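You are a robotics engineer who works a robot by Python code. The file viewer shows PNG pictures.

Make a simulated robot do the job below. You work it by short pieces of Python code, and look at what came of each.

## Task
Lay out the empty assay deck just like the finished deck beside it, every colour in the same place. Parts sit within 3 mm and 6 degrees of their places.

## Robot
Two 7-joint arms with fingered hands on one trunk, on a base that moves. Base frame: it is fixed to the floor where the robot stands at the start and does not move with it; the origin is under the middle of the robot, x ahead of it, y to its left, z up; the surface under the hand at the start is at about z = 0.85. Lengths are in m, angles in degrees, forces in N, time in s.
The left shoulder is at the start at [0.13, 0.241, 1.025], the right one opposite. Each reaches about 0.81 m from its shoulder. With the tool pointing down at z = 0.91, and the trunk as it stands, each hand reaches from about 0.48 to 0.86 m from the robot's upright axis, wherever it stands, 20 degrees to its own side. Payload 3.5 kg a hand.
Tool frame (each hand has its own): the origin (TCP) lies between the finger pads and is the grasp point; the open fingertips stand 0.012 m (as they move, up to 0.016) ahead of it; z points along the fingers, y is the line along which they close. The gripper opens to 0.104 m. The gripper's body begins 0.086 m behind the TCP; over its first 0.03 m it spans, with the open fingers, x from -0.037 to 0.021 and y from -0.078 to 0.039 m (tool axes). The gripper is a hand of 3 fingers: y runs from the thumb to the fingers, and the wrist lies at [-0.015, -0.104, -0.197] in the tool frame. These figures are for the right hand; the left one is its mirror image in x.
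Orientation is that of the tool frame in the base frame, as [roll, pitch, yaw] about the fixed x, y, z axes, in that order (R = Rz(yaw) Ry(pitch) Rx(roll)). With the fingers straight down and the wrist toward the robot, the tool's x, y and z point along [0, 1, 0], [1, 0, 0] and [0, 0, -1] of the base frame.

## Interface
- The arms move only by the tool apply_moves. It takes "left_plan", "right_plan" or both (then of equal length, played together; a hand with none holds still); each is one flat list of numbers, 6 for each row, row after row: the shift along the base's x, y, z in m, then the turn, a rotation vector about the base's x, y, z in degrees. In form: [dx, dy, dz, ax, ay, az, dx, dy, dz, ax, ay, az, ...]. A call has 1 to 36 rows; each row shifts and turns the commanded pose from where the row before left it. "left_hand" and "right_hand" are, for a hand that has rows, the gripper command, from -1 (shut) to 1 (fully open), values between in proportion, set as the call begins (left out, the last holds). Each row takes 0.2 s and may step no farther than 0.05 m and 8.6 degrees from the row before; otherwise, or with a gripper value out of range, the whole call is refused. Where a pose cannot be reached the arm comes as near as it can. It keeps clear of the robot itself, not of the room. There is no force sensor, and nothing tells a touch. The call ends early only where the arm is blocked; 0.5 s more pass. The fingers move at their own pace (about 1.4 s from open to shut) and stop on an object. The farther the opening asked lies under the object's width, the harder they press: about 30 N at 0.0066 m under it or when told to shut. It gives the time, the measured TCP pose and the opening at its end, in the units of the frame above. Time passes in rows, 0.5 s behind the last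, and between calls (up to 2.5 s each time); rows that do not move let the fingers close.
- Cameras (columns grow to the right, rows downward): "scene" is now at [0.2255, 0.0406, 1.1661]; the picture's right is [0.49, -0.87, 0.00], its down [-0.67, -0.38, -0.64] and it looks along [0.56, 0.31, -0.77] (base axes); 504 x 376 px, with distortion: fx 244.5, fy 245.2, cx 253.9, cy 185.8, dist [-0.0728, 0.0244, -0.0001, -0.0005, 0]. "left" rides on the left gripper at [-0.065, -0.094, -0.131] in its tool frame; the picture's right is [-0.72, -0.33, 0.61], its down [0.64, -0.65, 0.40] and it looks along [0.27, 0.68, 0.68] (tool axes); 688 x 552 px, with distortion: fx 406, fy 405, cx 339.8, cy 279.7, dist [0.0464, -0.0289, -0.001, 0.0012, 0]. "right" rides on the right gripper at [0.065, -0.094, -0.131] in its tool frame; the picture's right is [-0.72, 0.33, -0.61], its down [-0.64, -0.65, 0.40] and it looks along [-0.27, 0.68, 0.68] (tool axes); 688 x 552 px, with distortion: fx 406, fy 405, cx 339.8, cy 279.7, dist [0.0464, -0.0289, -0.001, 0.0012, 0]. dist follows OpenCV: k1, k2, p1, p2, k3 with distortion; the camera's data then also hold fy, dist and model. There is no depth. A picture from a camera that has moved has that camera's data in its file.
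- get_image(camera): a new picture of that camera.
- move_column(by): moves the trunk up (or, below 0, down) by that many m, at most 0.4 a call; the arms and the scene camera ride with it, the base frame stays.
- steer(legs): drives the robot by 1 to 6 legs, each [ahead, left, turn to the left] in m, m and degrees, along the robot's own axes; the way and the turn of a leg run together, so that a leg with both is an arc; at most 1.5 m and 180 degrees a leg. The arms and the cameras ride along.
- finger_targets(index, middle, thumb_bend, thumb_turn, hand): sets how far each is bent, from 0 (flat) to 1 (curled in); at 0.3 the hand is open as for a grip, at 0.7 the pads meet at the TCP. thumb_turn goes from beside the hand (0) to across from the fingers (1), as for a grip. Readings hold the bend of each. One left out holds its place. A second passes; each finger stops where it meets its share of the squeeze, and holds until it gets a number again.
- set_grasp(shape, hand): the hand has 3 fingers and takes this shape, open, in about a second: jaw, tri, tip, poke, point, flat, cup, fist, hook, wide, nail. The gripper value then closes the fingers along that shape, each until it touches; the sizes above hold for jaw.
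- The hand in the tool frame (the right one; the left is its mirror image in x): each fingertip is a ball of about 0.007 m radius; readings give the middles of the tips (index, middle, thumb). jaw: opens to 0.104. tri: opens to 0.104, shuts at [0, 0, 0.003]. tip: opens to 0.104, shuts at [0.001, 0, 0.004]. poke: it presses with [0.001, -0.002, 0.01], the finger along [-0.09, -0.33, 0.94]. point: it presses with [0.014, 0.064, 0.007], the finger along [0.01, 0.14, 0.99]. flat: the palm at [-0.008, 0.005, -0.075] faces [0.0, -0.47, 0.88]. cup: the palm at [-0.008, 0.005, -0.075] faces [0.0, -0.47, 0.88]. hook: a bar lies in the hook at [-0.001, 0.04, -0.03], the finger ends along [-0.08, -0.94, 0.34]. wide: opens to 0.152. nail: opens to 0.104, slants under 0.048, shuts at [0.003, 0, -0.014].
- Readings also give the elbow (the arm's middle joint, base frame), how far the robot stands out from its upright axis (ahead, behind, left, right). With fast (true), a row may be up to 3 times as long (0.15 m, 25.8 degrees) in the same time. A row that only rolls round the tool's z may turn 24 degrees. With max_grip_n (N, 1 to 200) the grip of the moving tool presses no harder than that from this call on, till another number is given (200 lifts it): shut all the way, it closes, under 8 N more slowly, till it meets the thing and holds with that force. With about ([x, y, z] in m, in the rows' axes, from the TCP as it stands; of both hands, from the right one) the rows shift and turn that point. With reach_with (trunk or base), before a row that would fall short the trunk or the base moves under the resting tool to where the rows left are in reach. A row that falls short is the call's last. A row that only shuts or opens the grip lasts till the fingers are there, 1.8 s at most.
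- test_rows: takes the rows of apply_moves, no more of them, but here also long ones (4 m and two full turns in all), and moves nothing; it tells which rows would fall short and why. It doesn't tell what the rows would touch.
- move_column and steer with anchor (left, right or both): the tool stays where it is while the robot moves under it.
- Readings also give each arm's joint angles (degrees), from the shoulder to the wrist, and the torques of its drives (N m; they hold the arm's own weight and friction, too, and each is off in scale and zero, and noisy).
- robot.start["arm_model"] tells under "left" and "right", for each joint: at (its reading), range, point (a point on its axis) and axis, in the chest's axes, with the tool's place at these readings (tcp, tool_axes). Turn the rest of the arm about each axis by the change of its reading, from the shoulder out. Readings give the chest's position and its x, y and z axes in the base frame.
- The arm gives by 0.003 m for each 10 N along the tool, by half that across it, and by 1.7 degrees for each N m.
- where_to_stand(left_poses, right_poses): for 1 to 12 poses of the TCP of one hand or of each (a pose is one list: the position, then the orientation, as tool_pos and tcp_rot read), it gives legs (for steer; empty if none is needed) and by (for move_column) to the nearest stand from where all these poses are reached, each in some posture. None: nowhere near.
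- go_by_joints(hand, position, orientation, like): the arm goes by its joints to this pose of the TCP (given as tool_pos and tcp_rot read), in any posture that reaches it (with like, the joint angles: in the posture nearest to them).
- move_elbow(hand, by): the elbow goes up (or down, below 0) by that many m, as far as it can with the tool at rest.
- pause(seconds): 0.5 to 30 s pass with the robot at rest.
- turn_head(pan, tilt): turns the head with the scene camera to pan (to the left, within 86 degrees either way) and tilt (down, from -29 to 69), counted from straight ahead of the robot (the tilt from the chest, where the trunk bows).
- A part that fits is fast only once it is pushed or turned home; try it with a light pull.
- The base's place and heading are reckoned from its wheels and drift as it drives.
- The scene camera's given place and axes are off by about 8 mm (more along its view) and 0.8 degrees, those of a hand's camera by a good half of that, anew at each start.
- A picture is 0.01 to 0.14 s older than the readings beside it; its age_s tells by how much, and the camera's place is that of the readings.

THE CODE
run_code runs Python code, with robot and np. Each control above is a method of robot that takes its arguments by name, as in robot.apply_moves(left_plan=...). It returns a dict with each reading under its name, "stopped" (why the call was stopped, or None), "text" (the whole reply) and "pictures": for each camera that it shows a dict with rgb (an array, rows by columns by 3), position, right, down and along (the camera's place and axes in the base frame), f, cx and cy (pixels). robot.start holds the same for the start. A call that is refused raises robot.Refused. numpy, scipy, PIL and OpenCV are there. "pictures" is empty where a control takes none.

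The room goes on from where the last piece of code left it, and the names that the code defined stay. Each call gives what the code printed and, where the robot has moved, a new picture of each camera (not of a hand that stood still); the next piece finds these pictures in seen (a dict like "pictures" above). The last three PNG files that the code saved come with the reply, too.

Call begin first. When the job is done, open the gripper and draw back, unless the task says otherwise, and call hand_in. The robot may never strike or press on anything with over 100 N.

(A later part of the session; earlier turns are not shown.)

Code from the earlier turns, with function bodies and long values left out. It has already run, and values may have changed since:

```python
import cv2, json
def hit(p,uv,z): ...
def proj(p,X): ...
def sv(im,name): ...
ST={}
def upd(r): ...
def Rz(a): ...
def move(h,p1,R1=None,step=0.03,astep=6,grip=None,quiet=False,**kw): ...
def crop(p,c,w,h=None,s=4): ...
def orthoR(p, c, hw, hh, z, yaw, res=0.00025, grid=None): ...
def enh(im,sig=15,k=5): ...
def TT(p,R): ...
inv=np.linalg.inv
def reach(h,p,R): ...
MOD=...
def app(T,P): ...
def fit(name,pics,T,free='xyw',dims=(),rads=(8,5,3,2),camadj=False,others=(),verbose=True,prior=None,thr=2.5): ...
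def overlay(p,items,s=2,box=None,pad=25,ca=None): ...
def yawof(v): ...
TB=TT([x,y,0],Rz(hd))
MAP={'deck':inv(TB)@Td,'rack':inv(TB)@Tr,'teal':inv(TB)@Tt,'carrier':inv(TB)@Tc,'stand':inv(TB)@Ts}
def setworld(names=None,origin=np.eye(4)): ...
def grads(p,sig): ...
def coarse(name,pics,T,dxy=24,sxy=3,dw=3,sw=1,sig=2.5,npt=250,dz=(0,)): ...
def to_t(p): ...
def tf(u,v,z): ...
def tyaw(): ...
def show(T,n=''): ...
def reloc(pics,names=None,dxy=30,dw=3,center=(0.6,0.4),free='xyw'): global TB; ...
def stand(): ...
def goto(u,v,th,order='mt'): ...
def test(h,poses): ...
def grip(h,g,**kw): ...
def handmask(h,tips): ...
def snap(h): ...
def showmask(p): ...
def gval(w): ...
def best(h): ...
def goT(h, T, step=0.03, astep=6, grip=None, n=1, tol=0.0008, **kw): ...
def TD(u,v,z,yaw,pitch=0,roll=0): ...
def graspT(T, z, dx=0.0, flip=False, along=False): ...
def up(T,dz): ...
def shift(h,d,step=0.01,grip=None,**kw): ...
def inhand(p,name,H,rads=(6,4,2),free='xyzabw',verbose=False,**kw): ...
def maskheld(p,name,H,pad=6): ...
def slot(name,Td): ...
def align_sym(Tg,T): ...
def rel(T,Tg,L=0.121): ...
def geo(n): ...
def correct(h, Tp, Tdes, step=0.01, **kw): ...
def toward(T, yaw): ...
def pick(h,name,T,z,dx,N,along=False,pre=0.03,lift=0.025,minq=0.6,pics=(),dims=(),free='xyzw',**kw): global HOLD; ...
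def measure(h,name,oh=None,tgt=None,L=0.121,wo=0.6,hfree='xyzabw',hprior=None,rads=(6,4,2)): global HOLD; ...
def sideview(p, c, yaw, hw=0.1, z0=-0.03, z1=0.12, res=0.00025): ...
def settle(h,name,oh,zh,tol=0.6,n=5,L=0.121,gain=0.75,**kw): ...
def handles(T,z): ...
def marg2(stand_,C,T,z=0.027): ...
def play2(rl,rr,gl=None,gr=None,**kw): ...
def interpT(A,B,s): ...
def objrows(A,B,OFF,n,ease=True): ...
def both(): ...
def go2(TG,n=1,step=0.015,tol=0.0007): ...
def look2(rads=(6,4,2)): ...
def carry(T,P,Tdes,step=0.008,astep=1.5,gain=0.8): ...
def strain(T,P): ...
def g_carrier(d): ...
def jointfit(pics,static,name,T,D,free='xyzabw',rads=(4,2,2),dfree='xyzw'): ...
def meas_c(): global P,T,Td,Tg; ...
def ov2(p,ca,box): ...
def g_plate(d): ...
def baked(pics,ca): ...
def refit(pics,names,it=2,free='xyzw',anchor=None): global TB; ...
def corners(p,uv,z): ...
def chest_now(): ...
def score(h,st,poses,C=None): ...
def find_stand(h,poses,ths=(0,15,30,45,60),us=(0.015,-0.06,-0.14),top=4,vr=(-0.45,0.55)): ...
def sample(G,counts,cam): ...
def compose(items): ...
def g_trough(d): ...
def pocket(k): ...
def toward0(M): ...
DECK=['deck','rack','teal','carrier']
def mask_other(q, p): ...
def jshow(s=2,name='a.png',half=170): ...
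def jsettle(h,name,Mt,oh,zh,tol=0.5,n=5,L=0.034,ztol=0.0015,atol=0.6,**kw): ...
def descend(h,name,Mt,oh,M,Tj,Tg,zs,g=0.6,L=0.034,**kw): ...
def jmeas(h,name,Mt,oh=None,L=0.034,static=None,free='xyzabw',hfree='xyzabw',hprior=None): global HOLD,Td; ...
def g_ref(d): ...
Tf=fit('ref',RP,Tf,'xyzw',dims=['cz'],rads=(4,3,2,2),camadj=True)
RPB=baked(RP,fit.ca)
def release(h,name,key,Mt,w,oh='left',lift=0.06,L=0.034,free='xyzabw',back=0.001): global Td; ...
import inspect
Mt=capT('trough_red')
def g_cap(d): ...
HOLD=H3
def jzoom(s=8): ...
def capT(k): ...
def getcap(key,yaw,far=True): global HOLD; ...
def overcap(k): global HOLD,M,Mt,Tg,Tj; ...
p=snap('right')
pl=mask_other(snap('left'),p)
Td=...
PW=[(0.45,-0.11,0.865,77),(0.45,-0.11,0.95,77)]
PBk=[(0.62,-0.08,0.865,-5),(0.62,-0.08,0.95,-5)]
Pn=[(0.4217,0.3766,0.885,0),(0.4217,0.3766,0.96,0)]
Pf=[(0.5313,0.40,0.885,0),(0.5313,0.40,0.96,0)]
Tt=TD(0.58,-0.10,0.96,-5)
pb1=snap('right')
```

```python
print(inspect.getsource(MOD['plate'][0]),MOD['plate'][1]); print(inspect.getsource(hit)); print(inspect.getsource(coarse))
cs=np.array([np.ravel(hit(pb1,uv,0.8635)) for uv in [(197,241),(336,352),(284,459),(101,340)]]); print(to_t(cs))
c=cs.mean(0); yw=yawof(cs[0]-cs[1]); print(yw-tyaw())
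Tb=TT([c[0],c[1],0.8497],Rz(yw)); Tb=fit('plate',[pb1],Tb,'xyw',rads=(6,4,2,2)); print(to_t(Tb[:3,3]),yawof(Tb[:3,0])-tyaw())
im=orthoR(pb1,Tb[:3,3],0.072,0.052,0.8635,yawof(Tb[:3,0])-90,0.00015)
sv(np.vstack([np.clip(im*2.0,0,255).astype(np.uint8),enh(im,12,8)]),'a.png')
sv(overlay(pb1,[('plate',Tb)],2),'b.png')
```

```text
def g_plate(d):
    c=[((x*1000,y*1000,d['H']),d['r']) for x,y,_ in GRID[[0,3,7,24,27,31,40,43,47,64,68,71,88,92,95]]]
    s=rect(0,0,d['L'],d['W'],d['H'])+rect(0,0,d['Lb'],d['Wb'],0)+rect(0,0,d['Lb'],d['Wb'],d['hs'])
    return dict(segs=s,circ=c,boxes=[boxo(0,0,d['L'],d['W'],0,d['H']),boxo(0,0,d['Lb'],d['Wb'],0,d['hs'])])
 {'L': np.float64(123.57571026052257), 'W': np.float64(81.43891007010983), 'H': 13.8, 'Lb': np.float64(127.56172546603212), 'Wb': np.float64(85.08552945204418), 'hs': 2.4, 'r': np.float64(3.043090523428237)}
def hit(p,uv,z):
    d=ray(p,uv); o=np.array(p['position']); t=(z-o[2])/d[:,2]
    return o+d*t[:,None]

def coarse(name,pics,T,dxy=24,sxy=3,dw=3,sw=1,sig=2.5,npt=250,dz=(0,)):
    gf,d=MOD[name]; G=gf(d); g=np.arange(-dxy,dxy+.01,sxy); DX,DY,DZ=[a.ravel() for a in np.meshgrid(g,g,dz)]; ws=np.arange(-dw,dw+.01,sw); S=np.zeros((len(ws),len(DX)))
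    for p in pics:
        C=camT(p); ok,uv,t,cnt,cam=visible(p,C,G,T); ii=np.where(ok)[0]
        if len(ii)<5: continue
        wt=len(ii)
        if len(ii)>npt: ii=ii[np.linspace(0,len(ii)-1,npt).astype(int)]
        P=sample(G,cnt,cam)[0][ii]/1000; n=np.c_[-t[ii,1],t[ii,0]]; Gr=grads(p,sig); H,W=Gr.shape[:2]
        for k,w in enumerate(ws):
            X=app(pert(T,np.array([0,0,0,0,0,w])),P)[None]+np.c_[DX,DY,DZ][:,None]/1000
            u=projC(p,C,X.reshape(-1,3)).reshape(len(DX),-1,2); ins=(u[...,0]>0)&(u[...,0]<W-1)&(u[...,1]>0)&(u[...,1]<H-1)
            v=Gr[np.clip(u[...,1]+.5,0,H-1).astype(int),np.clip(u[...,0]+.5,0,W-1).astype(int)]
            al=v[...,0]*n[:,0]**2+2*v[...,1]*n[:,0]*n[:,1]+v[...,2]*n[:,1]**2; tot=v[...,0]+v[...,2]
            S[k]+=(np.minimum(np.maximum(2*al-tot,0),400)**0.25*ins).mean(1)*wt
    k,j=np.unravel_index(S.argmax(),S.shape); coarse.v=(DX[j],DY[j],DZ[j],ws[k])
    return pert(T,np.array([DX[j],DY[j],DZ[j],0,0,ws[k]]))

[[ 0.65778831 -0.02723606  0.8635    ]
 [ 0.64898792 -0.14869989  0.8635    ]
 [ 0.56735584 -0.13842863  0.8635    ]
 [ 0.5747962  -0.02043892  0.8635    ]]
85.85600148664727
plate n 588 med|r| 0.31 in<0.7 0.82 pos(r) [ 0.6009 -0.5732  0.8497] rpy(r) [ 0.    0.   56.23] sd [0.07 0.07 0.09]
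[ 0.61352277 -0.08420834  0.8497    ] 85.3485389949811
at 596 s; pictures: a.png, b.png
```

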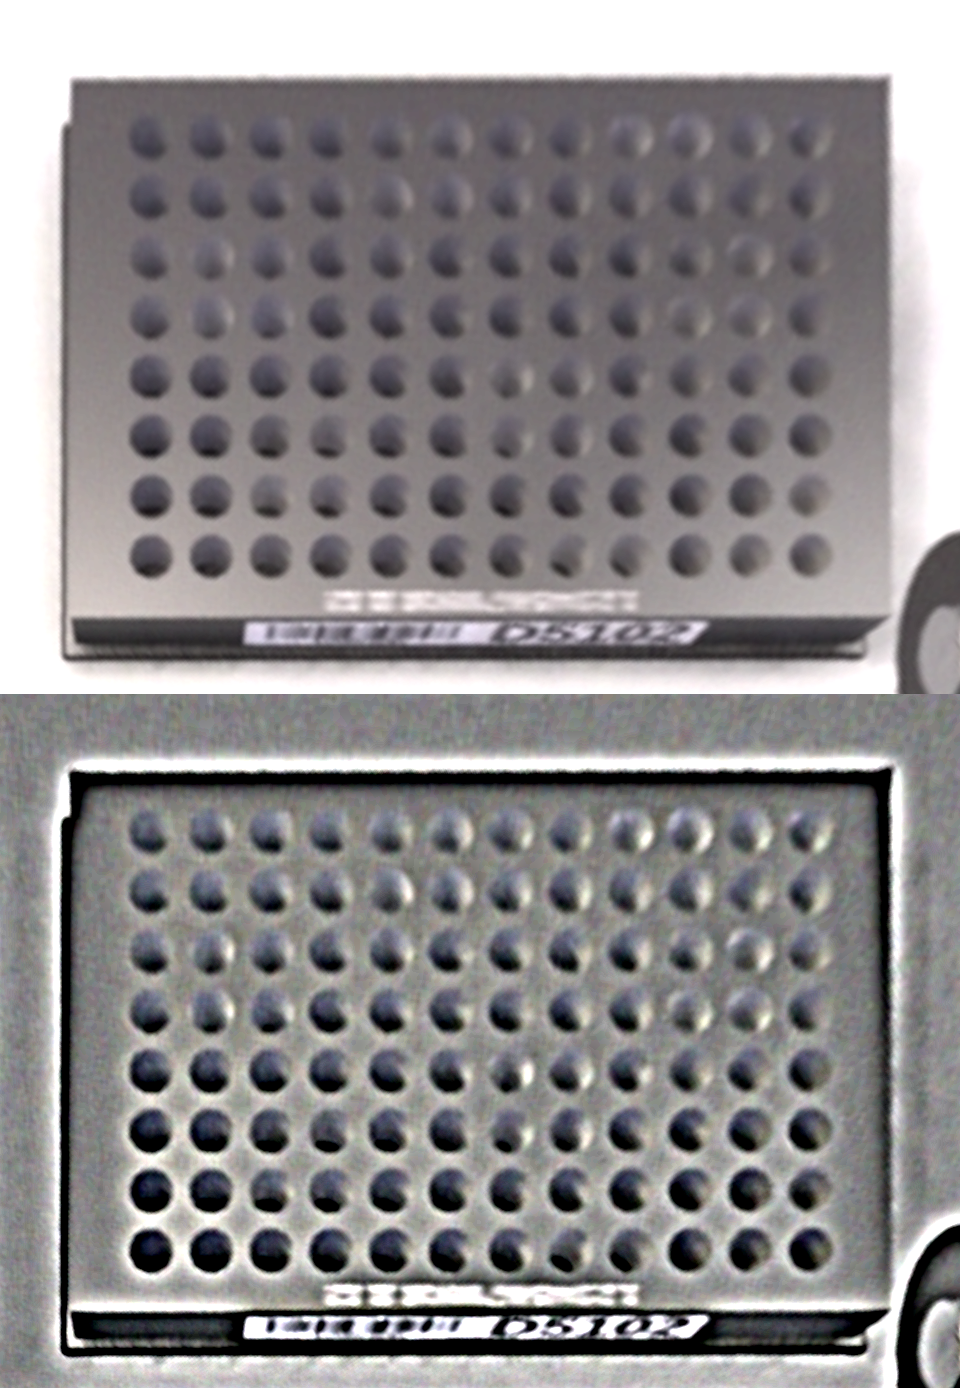

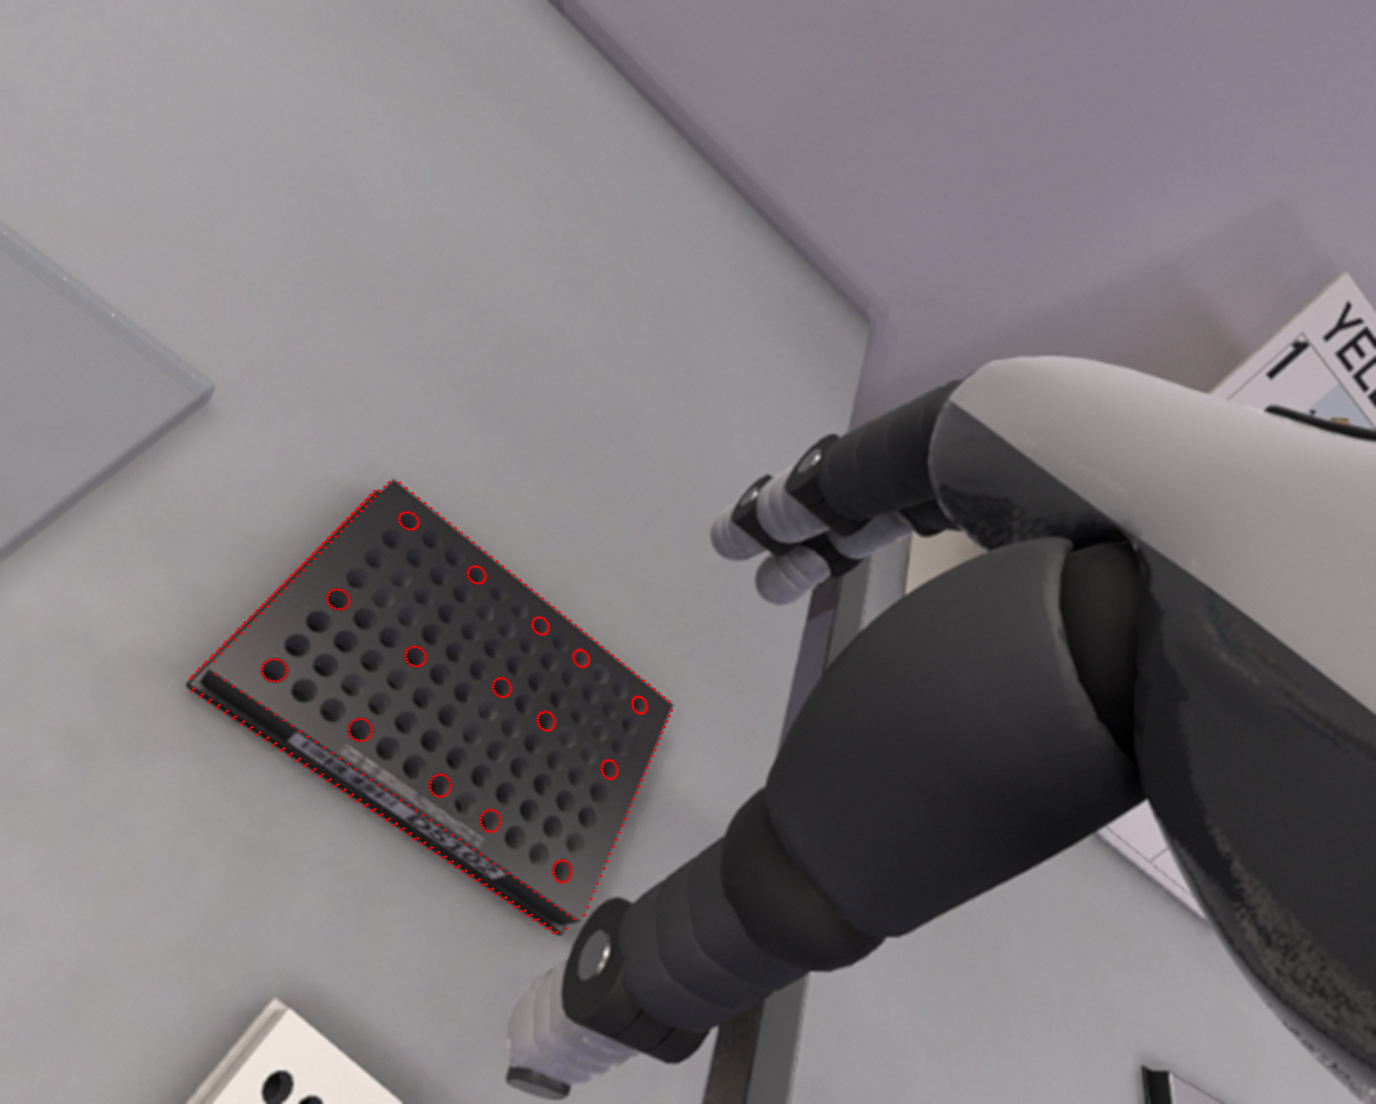

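```python
print(type(RPB),len(RPB))
Cn=inv(MAP['deck'])@MAP['carrier']
ims=[]
L=list(RPB.values()) if isinstance(RPB,dict) else RPB
for q in L[:6]:
    c=app(Tf@Cn,[0,0,0.0217]); yw=yawof(Tf[:3,0])
    im=orthoR(q,c,0.072,0.11,c[2],yw,0.0003); ims.append(enh(im,10,7))
sv(np.hstack(ims[:4]),'a.png')
```

```text
<class 'list'> 4
at 596 s; pictures: a.png
```

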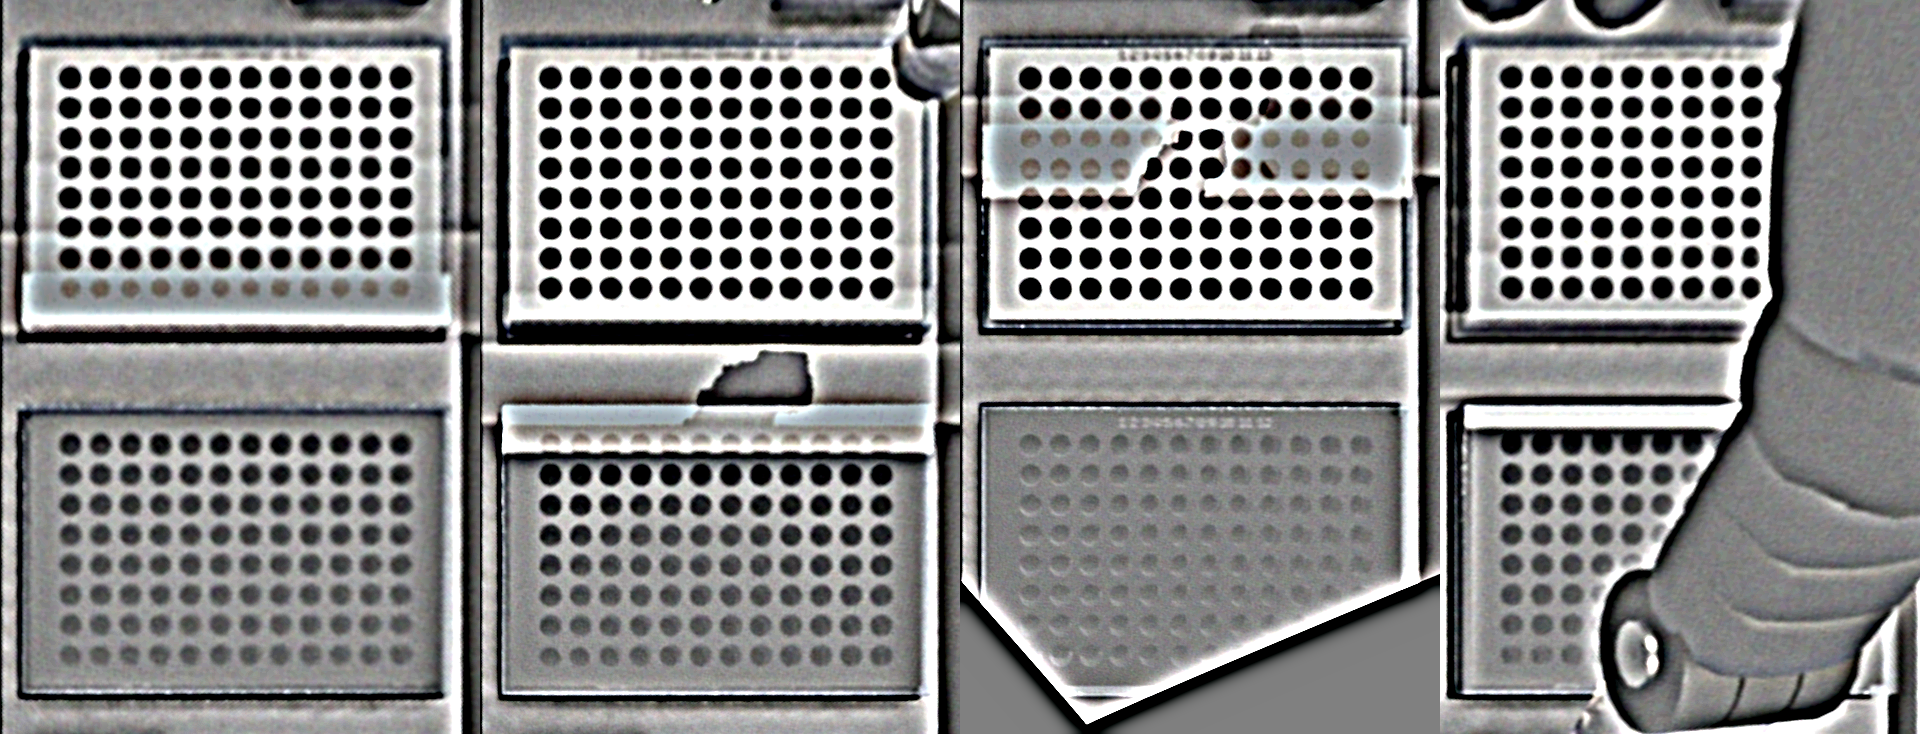

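```python
MAP['plate_black']=inv(TB)@Tb
shift('right',[0,0,0.04],0.02)
Tt=TD(0.50,0.05,1.0,30); move('right',Tt[:3,3],Tt[:3,:3],grip=gval(0.083))
goto(-0.16,0.2,20)
Tt=TD(0.25,0.48,0.99,-35); move('left',Tt[:3,3],Tt[:3,:3])
reloc([snap('left'),snap('right')],names=DECK+['stand'],dxy=15,dw=1.5); print(stand())
pl=snap('left'); c=to_t(np.array(pl['position'])); print(c)
Tt=TD(0.40,0.33,1.0,52); print(reach('right',Tt[:3,3],Tt[:3,:3])); move('right',Tt[:3,3],Tt[:3,:3])
pr=snap('right'); pl=snap('left'); print(ST['right_fingertips'])
def toolview(q,T,x=0.0,hw=0.08,z0=-0.04,z1=0.025,res=0.000125,grid=True):
    ys=np.arange(-hw,hw,res); zs=np.arange(z0,z1,res); Z,Y=np.meshgrid(zs,ys,indexing='ij')
    uv=proj(q,app(T,np.c_[np.full(Y.size,x),Y.ravel(),Z.ravel()])).astype(np.float32)
    im=cv2.remap(np.asarray(q['rgb']).astype(np.uint8),uv[:,0].reshape(Y.shape),uv[:,1].reshape(Y.shape),cv2.INTER_CUBIC)
    if grid:
        for z in np.arange(-0.04,z1,0.005):
            r=int(round((z-z0)/res)); cv2.putText(im,'%.0f'%(z*1000),(0,r+4),0,0.4,(255,255,0),1)
            for y in np.arange(-0.08,hw,0.005): cv2.drawMarker(im,(int(round((y+hw)/res)),r),(0,255,0),cv2.MARKER_CROSS,3,1)
        for y in np.arange(-0.08,hw,0.01): cv2.putText(im,'%.0f'%(y*1000),(int(round((y+hw)/res))-10,im.shape[0]-4),0,0.4,(255,255,0),1)
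    return im
ims=[]
for x in (0.0,0.006):
    im=np.clip(toolview(pl,pr['T'],x)*1.3,0,255).astype(np.uint8)
    for t in ST['right_fingertips']: cv2.circle(im,(int((t[1]+0.08)/0.000125),int((t[2]+0.04)/0.000125)),56,(255,0,0),1)
    ims.append(im)
sv(np.vstack(ims),'a.png')
```

```text
right err [-0.5  1.3  0.3] [-0.13  0.15 -0.08] q [96.5, 70.0, -59.1, 99.9, 74.6, -81.3, 26.4] w 0.0845
stand [-0.161  0.199 20.115] out [0.645, 0.24, 0.467, 0.584]
left err [-0.9 -1.5  0.5] [ 0.28 -0.35 -0.39] q [124.0, 51.5, -94.0, 118.3, 98.3, -58.1, 13.4] w 0.0981
reloc shift [0.2 2.6 0. ] 0.07 q [1322.      0.5     0.65]
[-0.16221094  0.19702263 20.04779452]
[0.1327183  0.478461   1.12238207]
(np.float64(0.0), 37, array([107.,  32., -73., 100.,  74., -78.,  37.]))
right err [ 0.1 -1.1  0.8] [ 0.04 -0.13 -0.05] q [101.4, 29.9, -65.2, 99.9, 70.1, -83.5, 34.6] w 0.0845
[[0.0059, 0.0496, 0.0041], [-0.01, 0.0493, 0.0039], [-0.0002, -0.0497, 0.0028]]
at 606 s; pictures: scene, right, left, a.png
```

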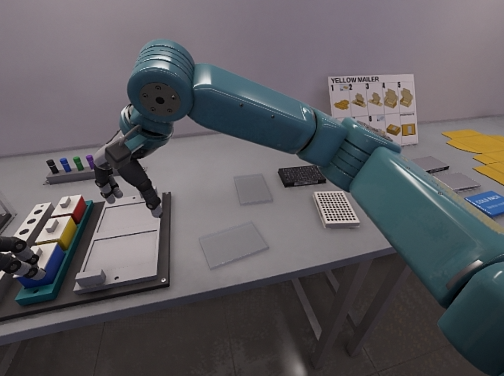

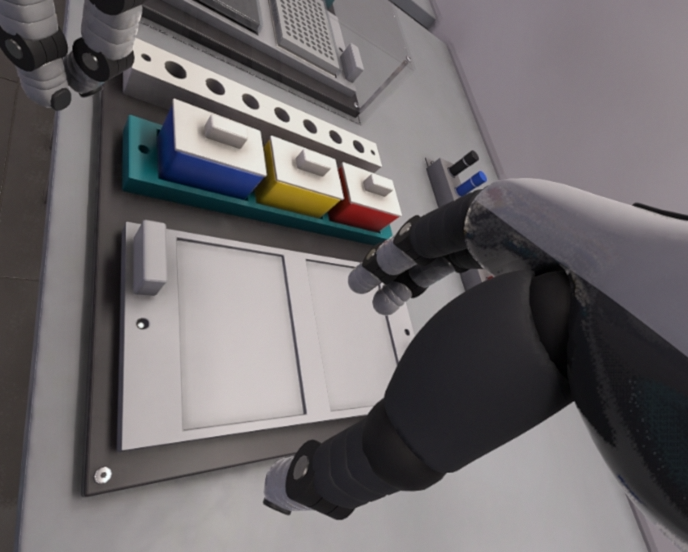

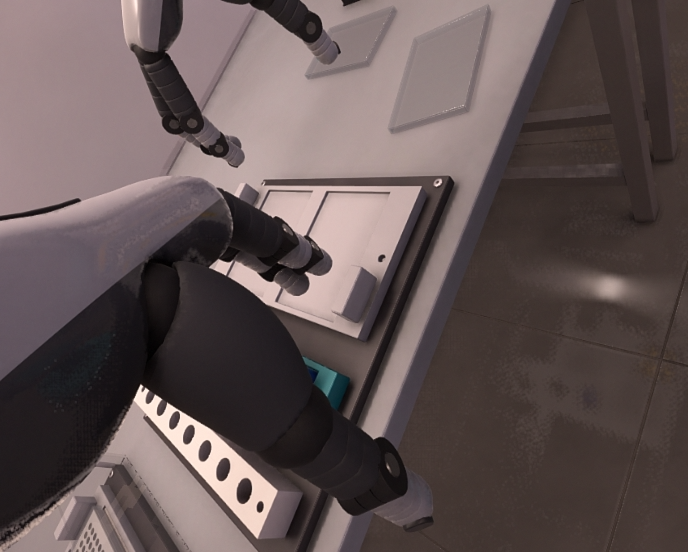

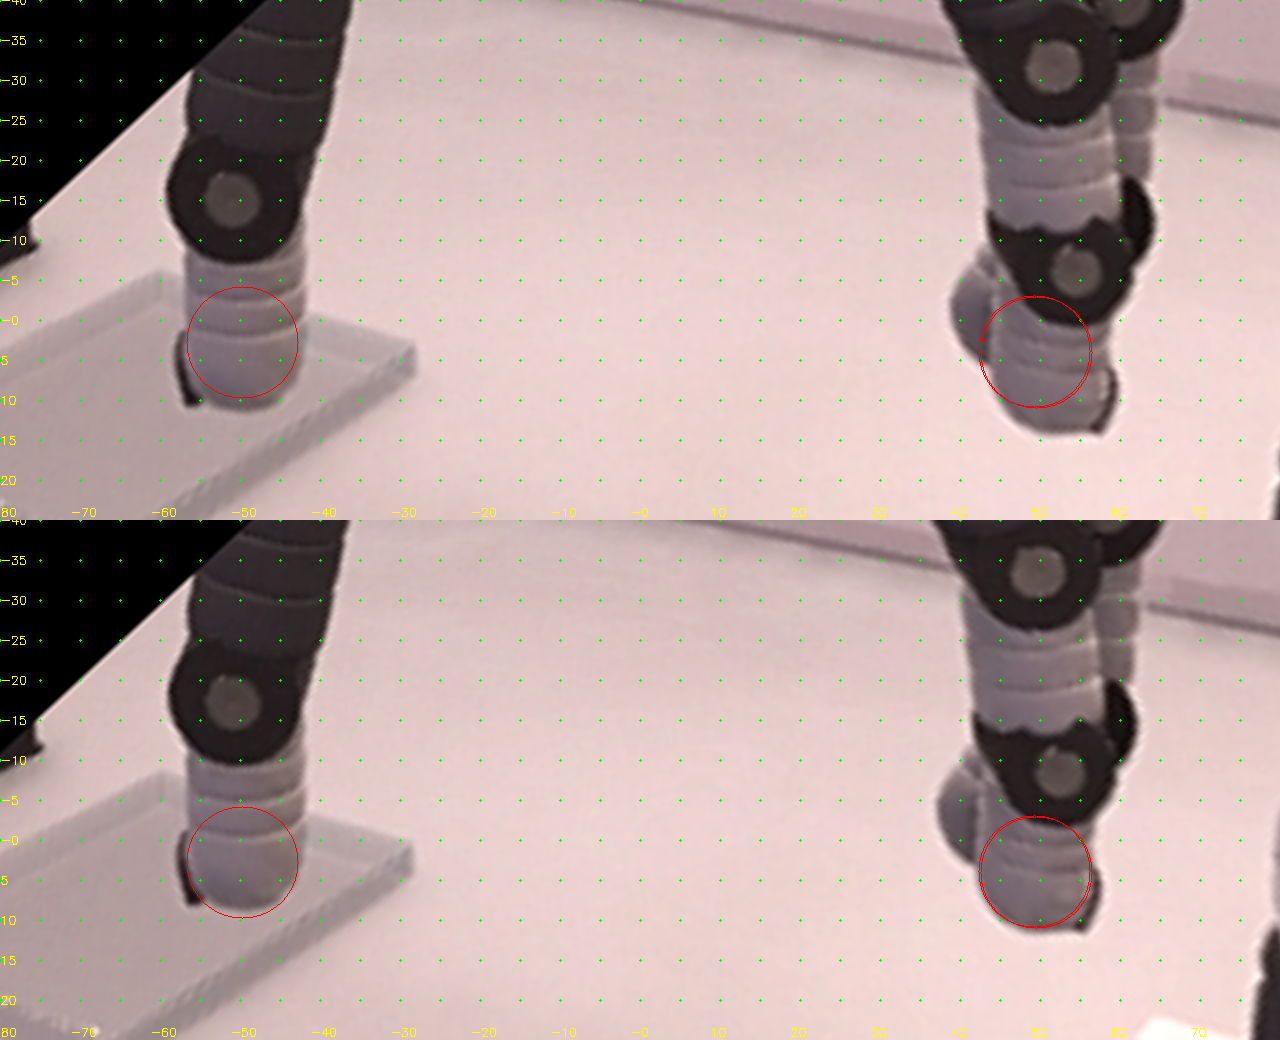

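```python
Tt=TD(0.45,-0.105,0.965,77); print(reach('right',Tt[:3,3],Tt[:3,:3])); move('right',Tt[:3,3],Tt[:3,:3],grip=1)
p1=snap('right')
Tw=TT(tf(0.45,-0.11,0.8497),Rz(tyaw()+167)); Tw=coarse('plate',[p1],Tw,24,3,6,1.5,2.5); print(coarse.v)
Tw=fit('plate',[p1],Tw,'xyw',rads=(4,2,2)); print(to_t(Tw[:3,3]),yawof(Tw[:3,0])-tyaw())
im=orthoR(p1,Tw[:3,3],0.072,0.052,0.8635,yawof(Tw[:3,0])-90,0.00015)
sv(enh(im,12,6),'a.png'); sv(overlay(p1,[('plate',Tw)],2),'b.png')
```

```text
(np.float64(0.0), 27, array([ 85.,  83., -53.,  79., 117., -88., -58.]))
right err [-0.4 -1.  -0.1] [-0.    0.    0.05] q [78.9, 83.0, -47.3, 79.5, 115.8, -88.3, -57.9] w 0.0953
(np.float64(0.0), np.float64(6.0), np.int64(0), np.float64(0.0))
plate n 555 med|r| 0.09 in<0.7 0.93 pos(r) [ 0.4728 -0.4942  0.8497] rpy(r) [  0.     0.   147.34] sd [0.06 0.05 0.08]
[ 0.45138995 -0.10500685  0.8497    ] 167.38481705539536
at 610 s; pictures: scene, right, a.png, b.png
```

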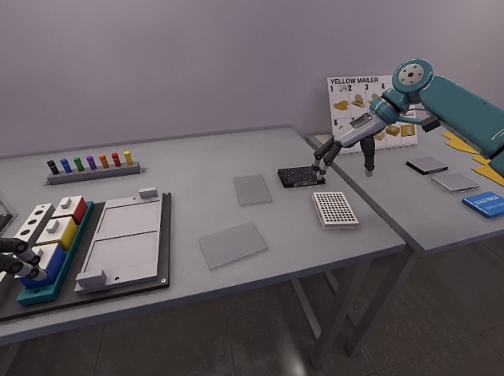

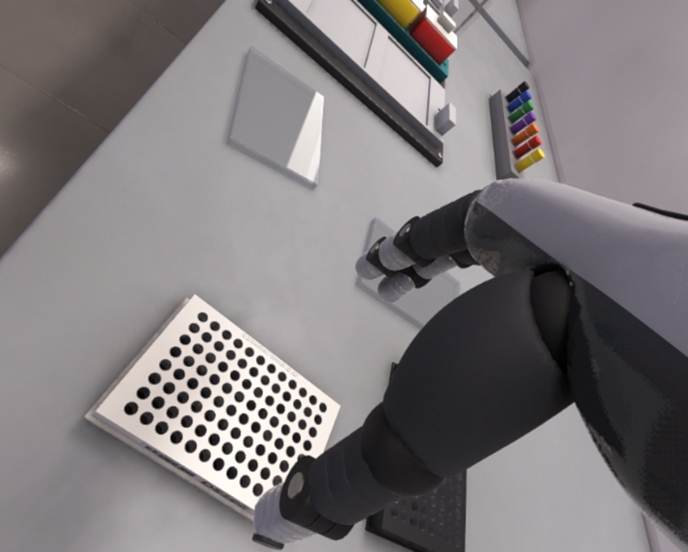

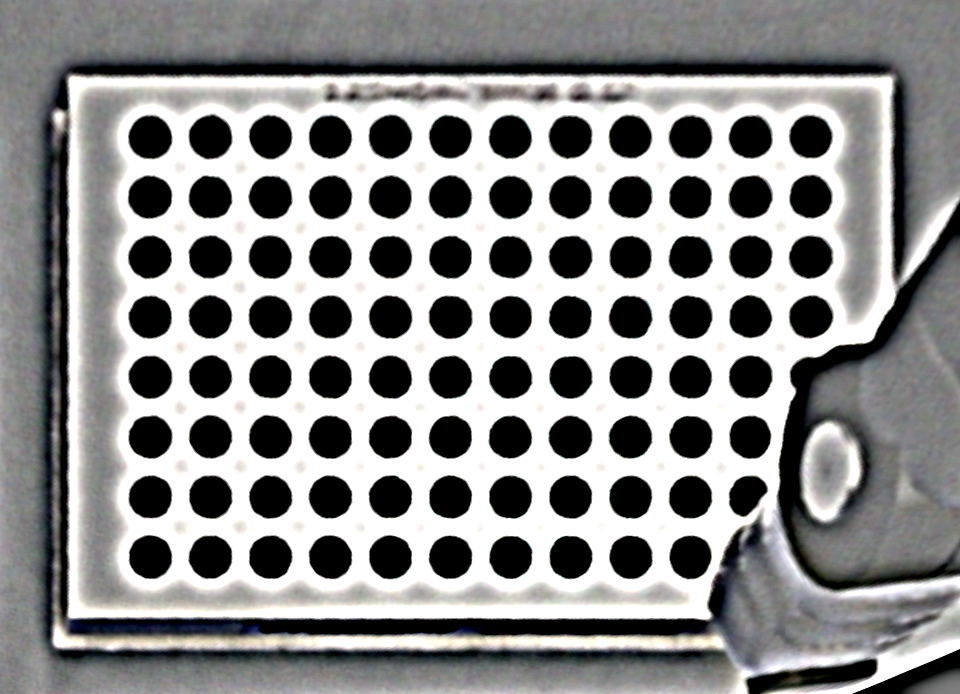

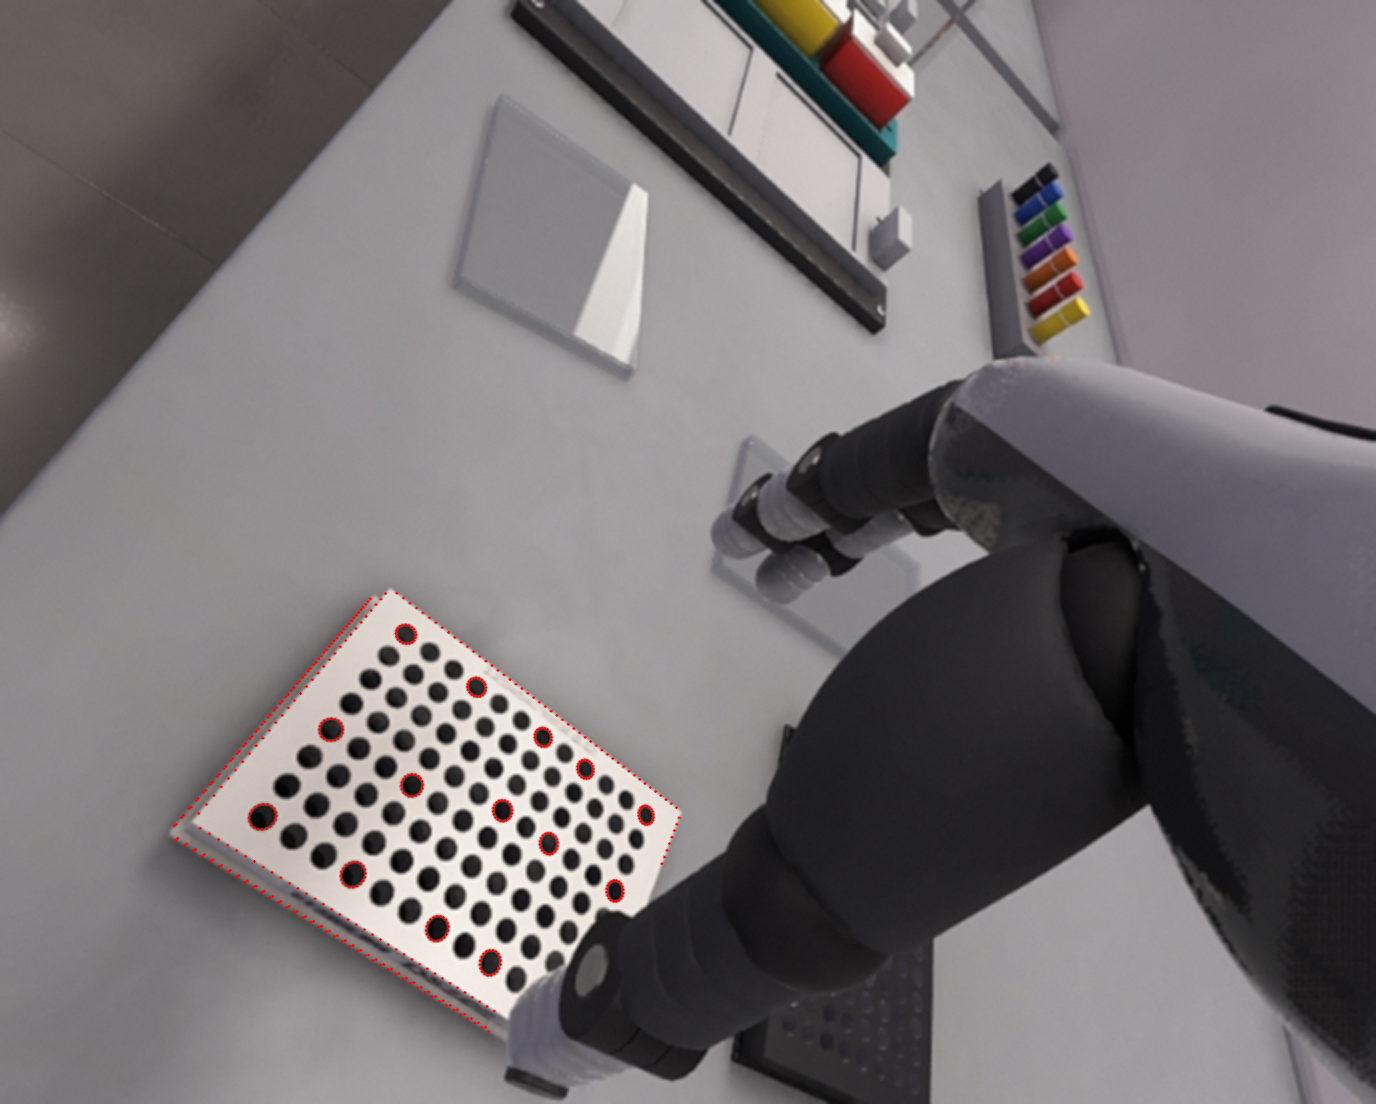

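```python
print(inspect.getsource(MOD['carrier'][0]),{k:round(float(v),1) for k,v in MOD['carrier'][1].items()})
print(ST['right_fingertips'])
pp=pick('right','plate',Tw,0.8497+0.0140,0.008,10,pics=[p1],pre=0.03,lift=0.015)
print(pp is not None,ST['right_fingertips'])
```

```text
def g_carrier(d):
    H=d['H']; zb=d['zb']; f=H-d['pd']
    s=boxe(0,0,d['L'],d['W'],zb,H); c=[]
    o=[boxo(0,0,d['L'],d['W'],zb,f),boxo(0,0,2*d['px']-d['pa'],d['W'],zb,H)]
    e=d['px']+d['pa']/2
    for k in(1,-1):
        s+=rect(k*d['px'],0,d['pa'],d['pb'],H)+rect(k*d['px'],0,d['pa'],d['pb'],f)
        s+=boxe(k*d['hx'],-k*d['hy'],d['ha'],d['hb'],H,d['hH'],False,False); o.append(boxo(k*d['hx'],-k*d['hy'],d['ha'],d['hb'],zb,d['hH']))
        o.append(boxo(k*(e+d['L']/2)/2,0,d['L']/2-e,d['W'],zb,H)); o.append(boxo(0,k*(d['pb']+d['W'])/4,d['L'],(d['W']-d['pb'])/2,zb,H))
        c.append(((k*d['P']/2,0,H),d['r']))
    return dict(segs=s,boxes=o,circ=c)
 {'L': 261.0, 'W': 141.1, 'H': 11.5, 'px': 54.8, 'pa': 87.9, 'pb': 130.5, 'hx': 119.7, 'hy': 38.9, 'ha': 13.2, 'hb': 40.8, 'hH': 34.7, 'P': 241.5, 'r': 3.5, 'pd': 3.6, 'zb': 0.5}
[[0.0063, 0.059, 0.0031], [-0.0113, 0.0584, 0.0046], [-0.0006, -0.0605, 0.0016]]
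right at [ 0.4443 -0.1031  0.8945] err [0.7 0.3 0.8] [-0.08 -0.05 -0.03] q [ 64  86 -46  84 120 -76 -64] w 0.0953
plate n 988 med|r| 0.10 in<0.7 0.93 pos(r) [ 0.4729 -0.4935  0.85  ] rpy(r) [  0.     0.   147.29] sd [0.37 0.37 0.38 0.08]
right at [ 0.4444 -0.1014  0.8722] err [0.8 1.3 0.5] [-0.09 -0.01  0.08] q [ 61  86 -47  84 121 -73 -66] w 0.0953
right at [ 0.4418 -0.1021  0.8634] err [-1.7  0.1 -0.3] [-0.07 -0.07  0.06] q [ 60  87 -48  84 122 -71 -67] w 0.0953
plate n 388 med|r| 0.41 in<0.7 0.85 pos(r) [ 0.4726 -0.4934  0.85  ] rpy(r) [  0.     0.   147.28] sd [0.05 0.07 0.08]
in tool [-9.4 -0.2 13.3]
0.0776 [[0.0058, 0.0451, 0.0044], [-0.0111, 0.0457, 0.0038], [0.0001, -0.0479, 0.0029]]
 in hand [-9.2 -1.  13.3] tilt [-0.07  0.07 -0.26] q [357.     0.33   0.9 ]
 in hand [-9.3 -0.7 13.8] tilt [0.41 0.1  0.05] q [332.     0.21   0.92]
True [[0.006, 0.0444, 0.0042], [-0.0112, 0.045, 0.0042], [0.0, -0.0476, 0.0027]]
at 623 s; pictures: scene, right, a.png
```

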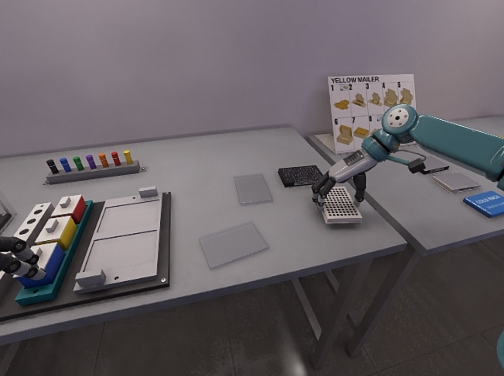

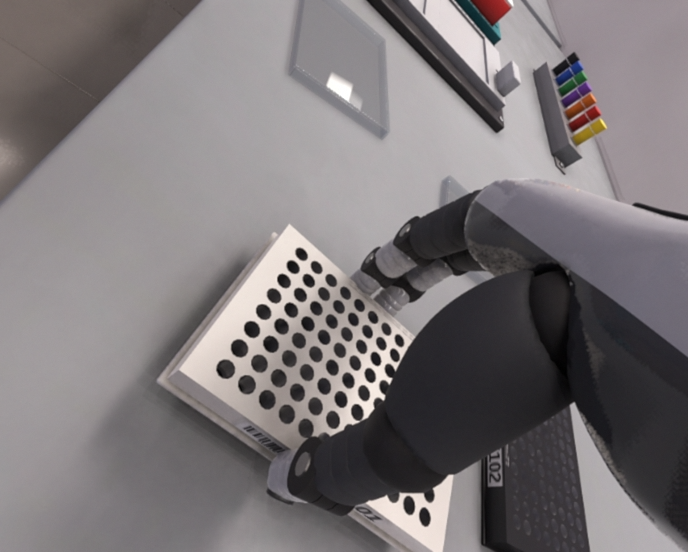

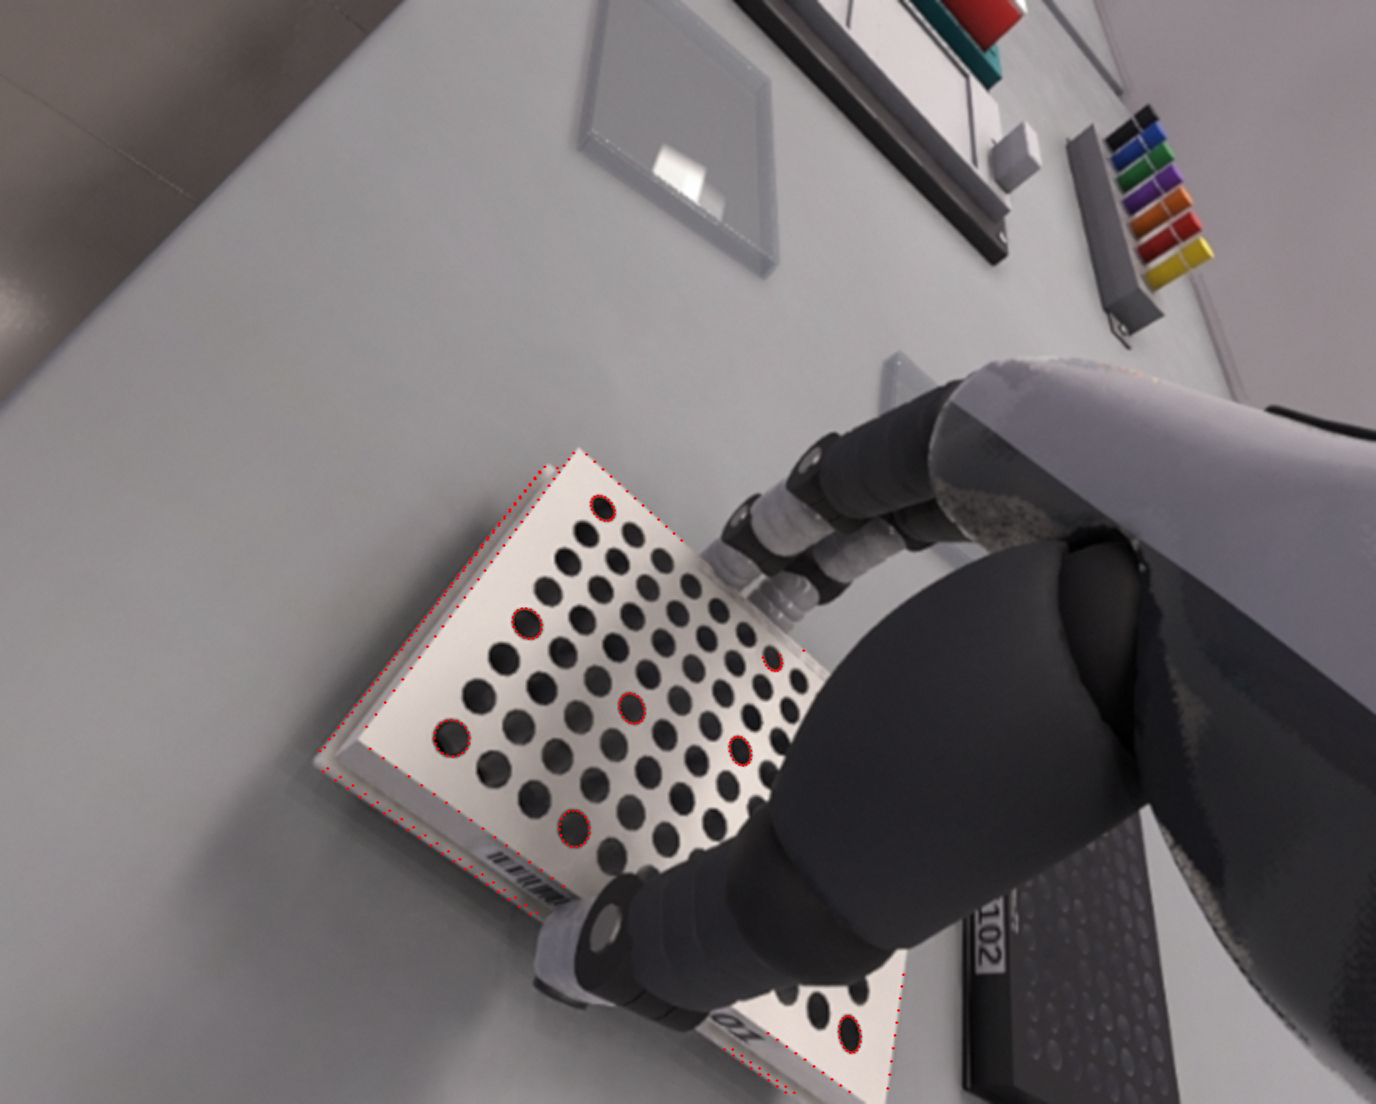

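```python
def cpocket(k):
    d=MOD['carrier'][1]; return inv(MAP['deck'])@MAP['carrier']@TT([k*d['px']/1000,0,(d['H']-d['pd'])/1000],Rz(90))
Mt=cpocket(1); print((MAP['deck']@Mt)[:3,3], yawof((MAP['deck']@Mt)[:3,0]))
Td=TB@MAP['deck']
shift('right',[0,0,0.06],0.015)
Tt=TD(0.46,0.08,0.94,30); move('right',Tt[:3,3],Tt[:3,:3],step=0.02,astep=4)
p=snap('right'); HOLD=inhand(p,'plate',HOLD)
Tt=TD(0.22,0.46,0.98,-15); print(reach('left',Tt[:3,3],Tt[:3,:3])); move('left',Tt[:3,3],Tt[:3,:3])
G=up(align_sym(Td@Mt,TD(0,0,0,0)@HOLD),0.05)@inv(HOLD)
p2=goT('right',G,step=0.02,astep=4)
HOLD=inhand(p2,'plate',HOLD)
M,Tj,Tg=jsettle('right','plate',Mt,'left',0.03,n=2,tol=1.2,ztol=0.003,L=0.064)
jshow()
```

```text
[0.42176095 0.38664168 0.87018297] -90.0229135056072
right err [ 0.2 -0.2  0.9] [-0.09 -0.21  0.55] q [76.9, 68.1, -46.6, 114.2, 69.3, -78.3, 30.0] w 0.0772
 in hand [-9.2 -0.2 14.3] tilt [-0.04  1.32 -0.57] q [351.     0.16   0.89]
(np.float64(0.0), 12, array([124.,  51., -91., 132.,  81., -68.,  51.]))
left err [-1.9 -0.  -0.1] [-0.11 -0.19  0.25] q [127.5, 51.3, -95.0, 132.4, 81.5, -65.0, 52.0] w 0.0981
right at [0.4211 0.3952 0.9325] err [-0.7 -1.1 -1.9] [-0.08 -0.28 -0.32] q [  99    5  -74   79   44 -104   83] w 0.0788
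 in hand [-9.5 -0.3 14.4] tilt [ 0.28  0.72 -0.5 ] q [369.     0.19   0.81]
 in hand [-9.5 -0.3 14.4] tilt [ 0.3   0.72 -0.49] q [369.     0.19   0.81]
[2794.      0.28    0.78] rel mid [-2.36  1.72 49.6 ] ends [-2.37  1.25 48.68] [-2.35  2.18 50.52] rpy [-0.07  0.82 -0.42]
 in hand [-9.5 -0.3 14.5] tilt [ 0.26  0.81 -0.45] q [355.     0.16   0.91]
[2808.      0.28    0.77] rel mid [ 0.21  0.44 29.95] ends [ 0.21  0.54 30.  ] [ 0.21  0.35 29.91] rpy [ 0.36 -0.04  0.09]
at 633 s; pictures: scene, right, left, a.png
```

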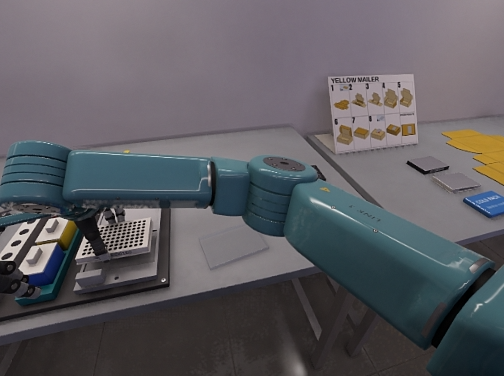

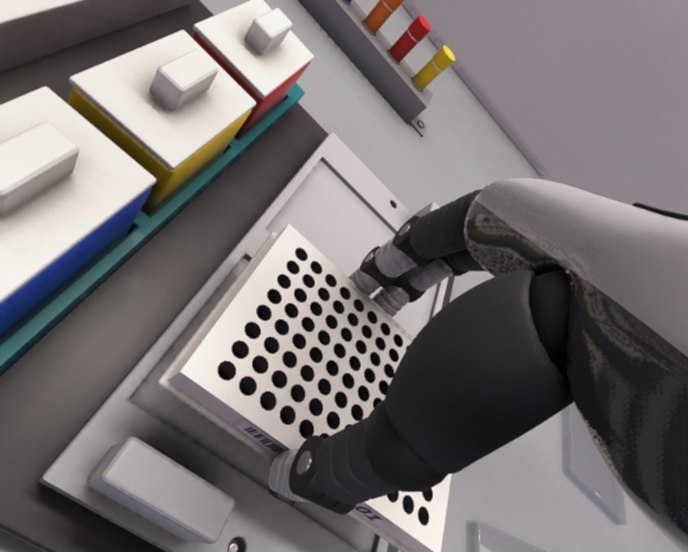

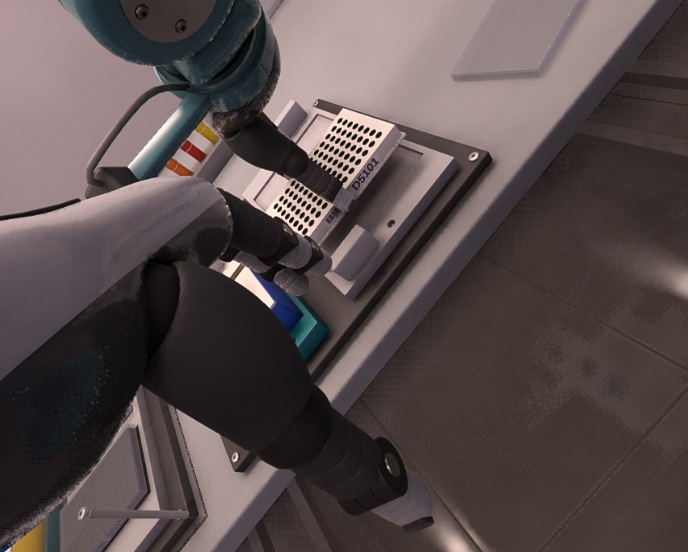

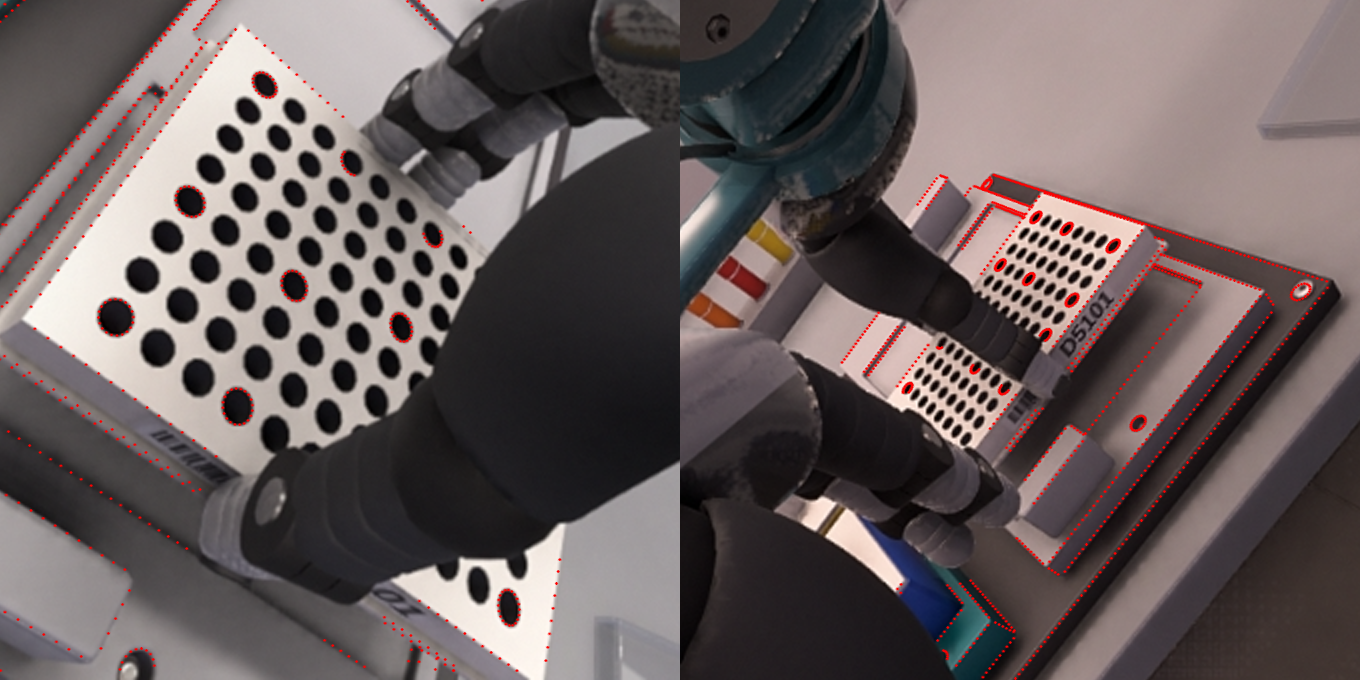

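```python
PFAR=cpocket(-1); PNEAR=cpocket(1); Mt=PFAR; print((MAP['deck']@Mt)[:3,3])
shift('right',[0,0,0.015],0.015)
G=up(align_sym(Td@Mt,TD(0,0,0,0)@HOLD),0.045)@inv(HOLD); print(reach('right',G[:3,3],G[:3,:3]))
p2=goT('right',G,step=0.02,astep=4)
Tt=TD(0.27,0.47,0.97,-12); print(reach('left',Tt[:3,3],Tt[:3,:3])); move('left',Tt[:3,3],Tt[:3,:3])
M,Tj,Tg=jsettle('right','plate',Mt,'left',0.025,n=2,tol=1.2,ztol=0.003,L=0.064)
M,Tj,Tg=jsettle('right','plate',Mt,'left',0.008,n=4,tol=0.7,L=0.064,atol=0.4)
jshow()
```

```text
[0.53128932 0.38659788 0.87018297]
(np.float64(0.0), 21, array([105.,  -2., -81.,  44.,  50., -82.,  66.]))
right at [0.5319 0.3967 0.9273] err [-0.4 -0.9 -0.8] [0.15 0.22 0.11] q [102  -2 -73  45  43 -84  64] w 0.0769
(np.float64(0.0), 22, array([120.,  46., -92., 122.,  78., -66.,  49.]))
left err [0.9 3.2 1.3] [ 0.32  0.59 -0.15] q [125.9, 45.5, -98.7, 121.2, 80.1, -62.3, 48.9] w 0.0981
 in hand [-9.5 -0.3 14.4] tilt [ 0.44  1.04 -0.04] q [362.     0.18   0.88]
[2771.      0.27    0.8 ] rel mid [-0.29  0.49 43.42] ends [-0.29  0.07 44.07] [-0.28  0.91 42.77] rpy [ 0.23 -0.58 -0.38]
 in hand [-9.4 -0.3 14.5] tilt [ 0.32  1.1  -0.45] q [358.     0.16   0.92]
[2735.      0.28    0.8 ] rel mid [-1.19 -0.21 25.53] ends [-1.19 -0.13 25.49] [-1.19 -0.28 25.56] rpy [-0.36  0.03  0.07]
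 in hand [-9.3 -0.3 14.6] tilt [ 0.31  1.13 -0.48] q [358.     0.17   0.91]
[2730.      0.28    0.81] rel mid [-1.19 -0.17 25.58] ends [-1.19 -0.1  25.54] [-1.19 -0.25 25.62] rpy [-0.36  0.04  0.07]
 in hand [-9.3 -0.4 14.5] tilt [ 0.35  1.15 -0.47] q [351.     0.16   0.95]
[2731.      0.28    0.81] rel mid [1.06 0.93 8.64] ends [1.06 1.02 8.75] [1.06 0.84 8.52] rpy [ 0.16 -0.1   0.08]
 in hand [-9.3 -0.3 14.5] tilt [ 0.33  1.14 -0.48] q [352.     0.16   0.97]
[2781.      0.28    0.8 ] rel mid [-0.13  0.08  8.17] ends [-0.13  0.19  8.32] [-0.13 -0.03  8.01] rpy [ 0.19 -0.14  0.1 ]
at 639 s; pictures: scene, right, left, a.png
```

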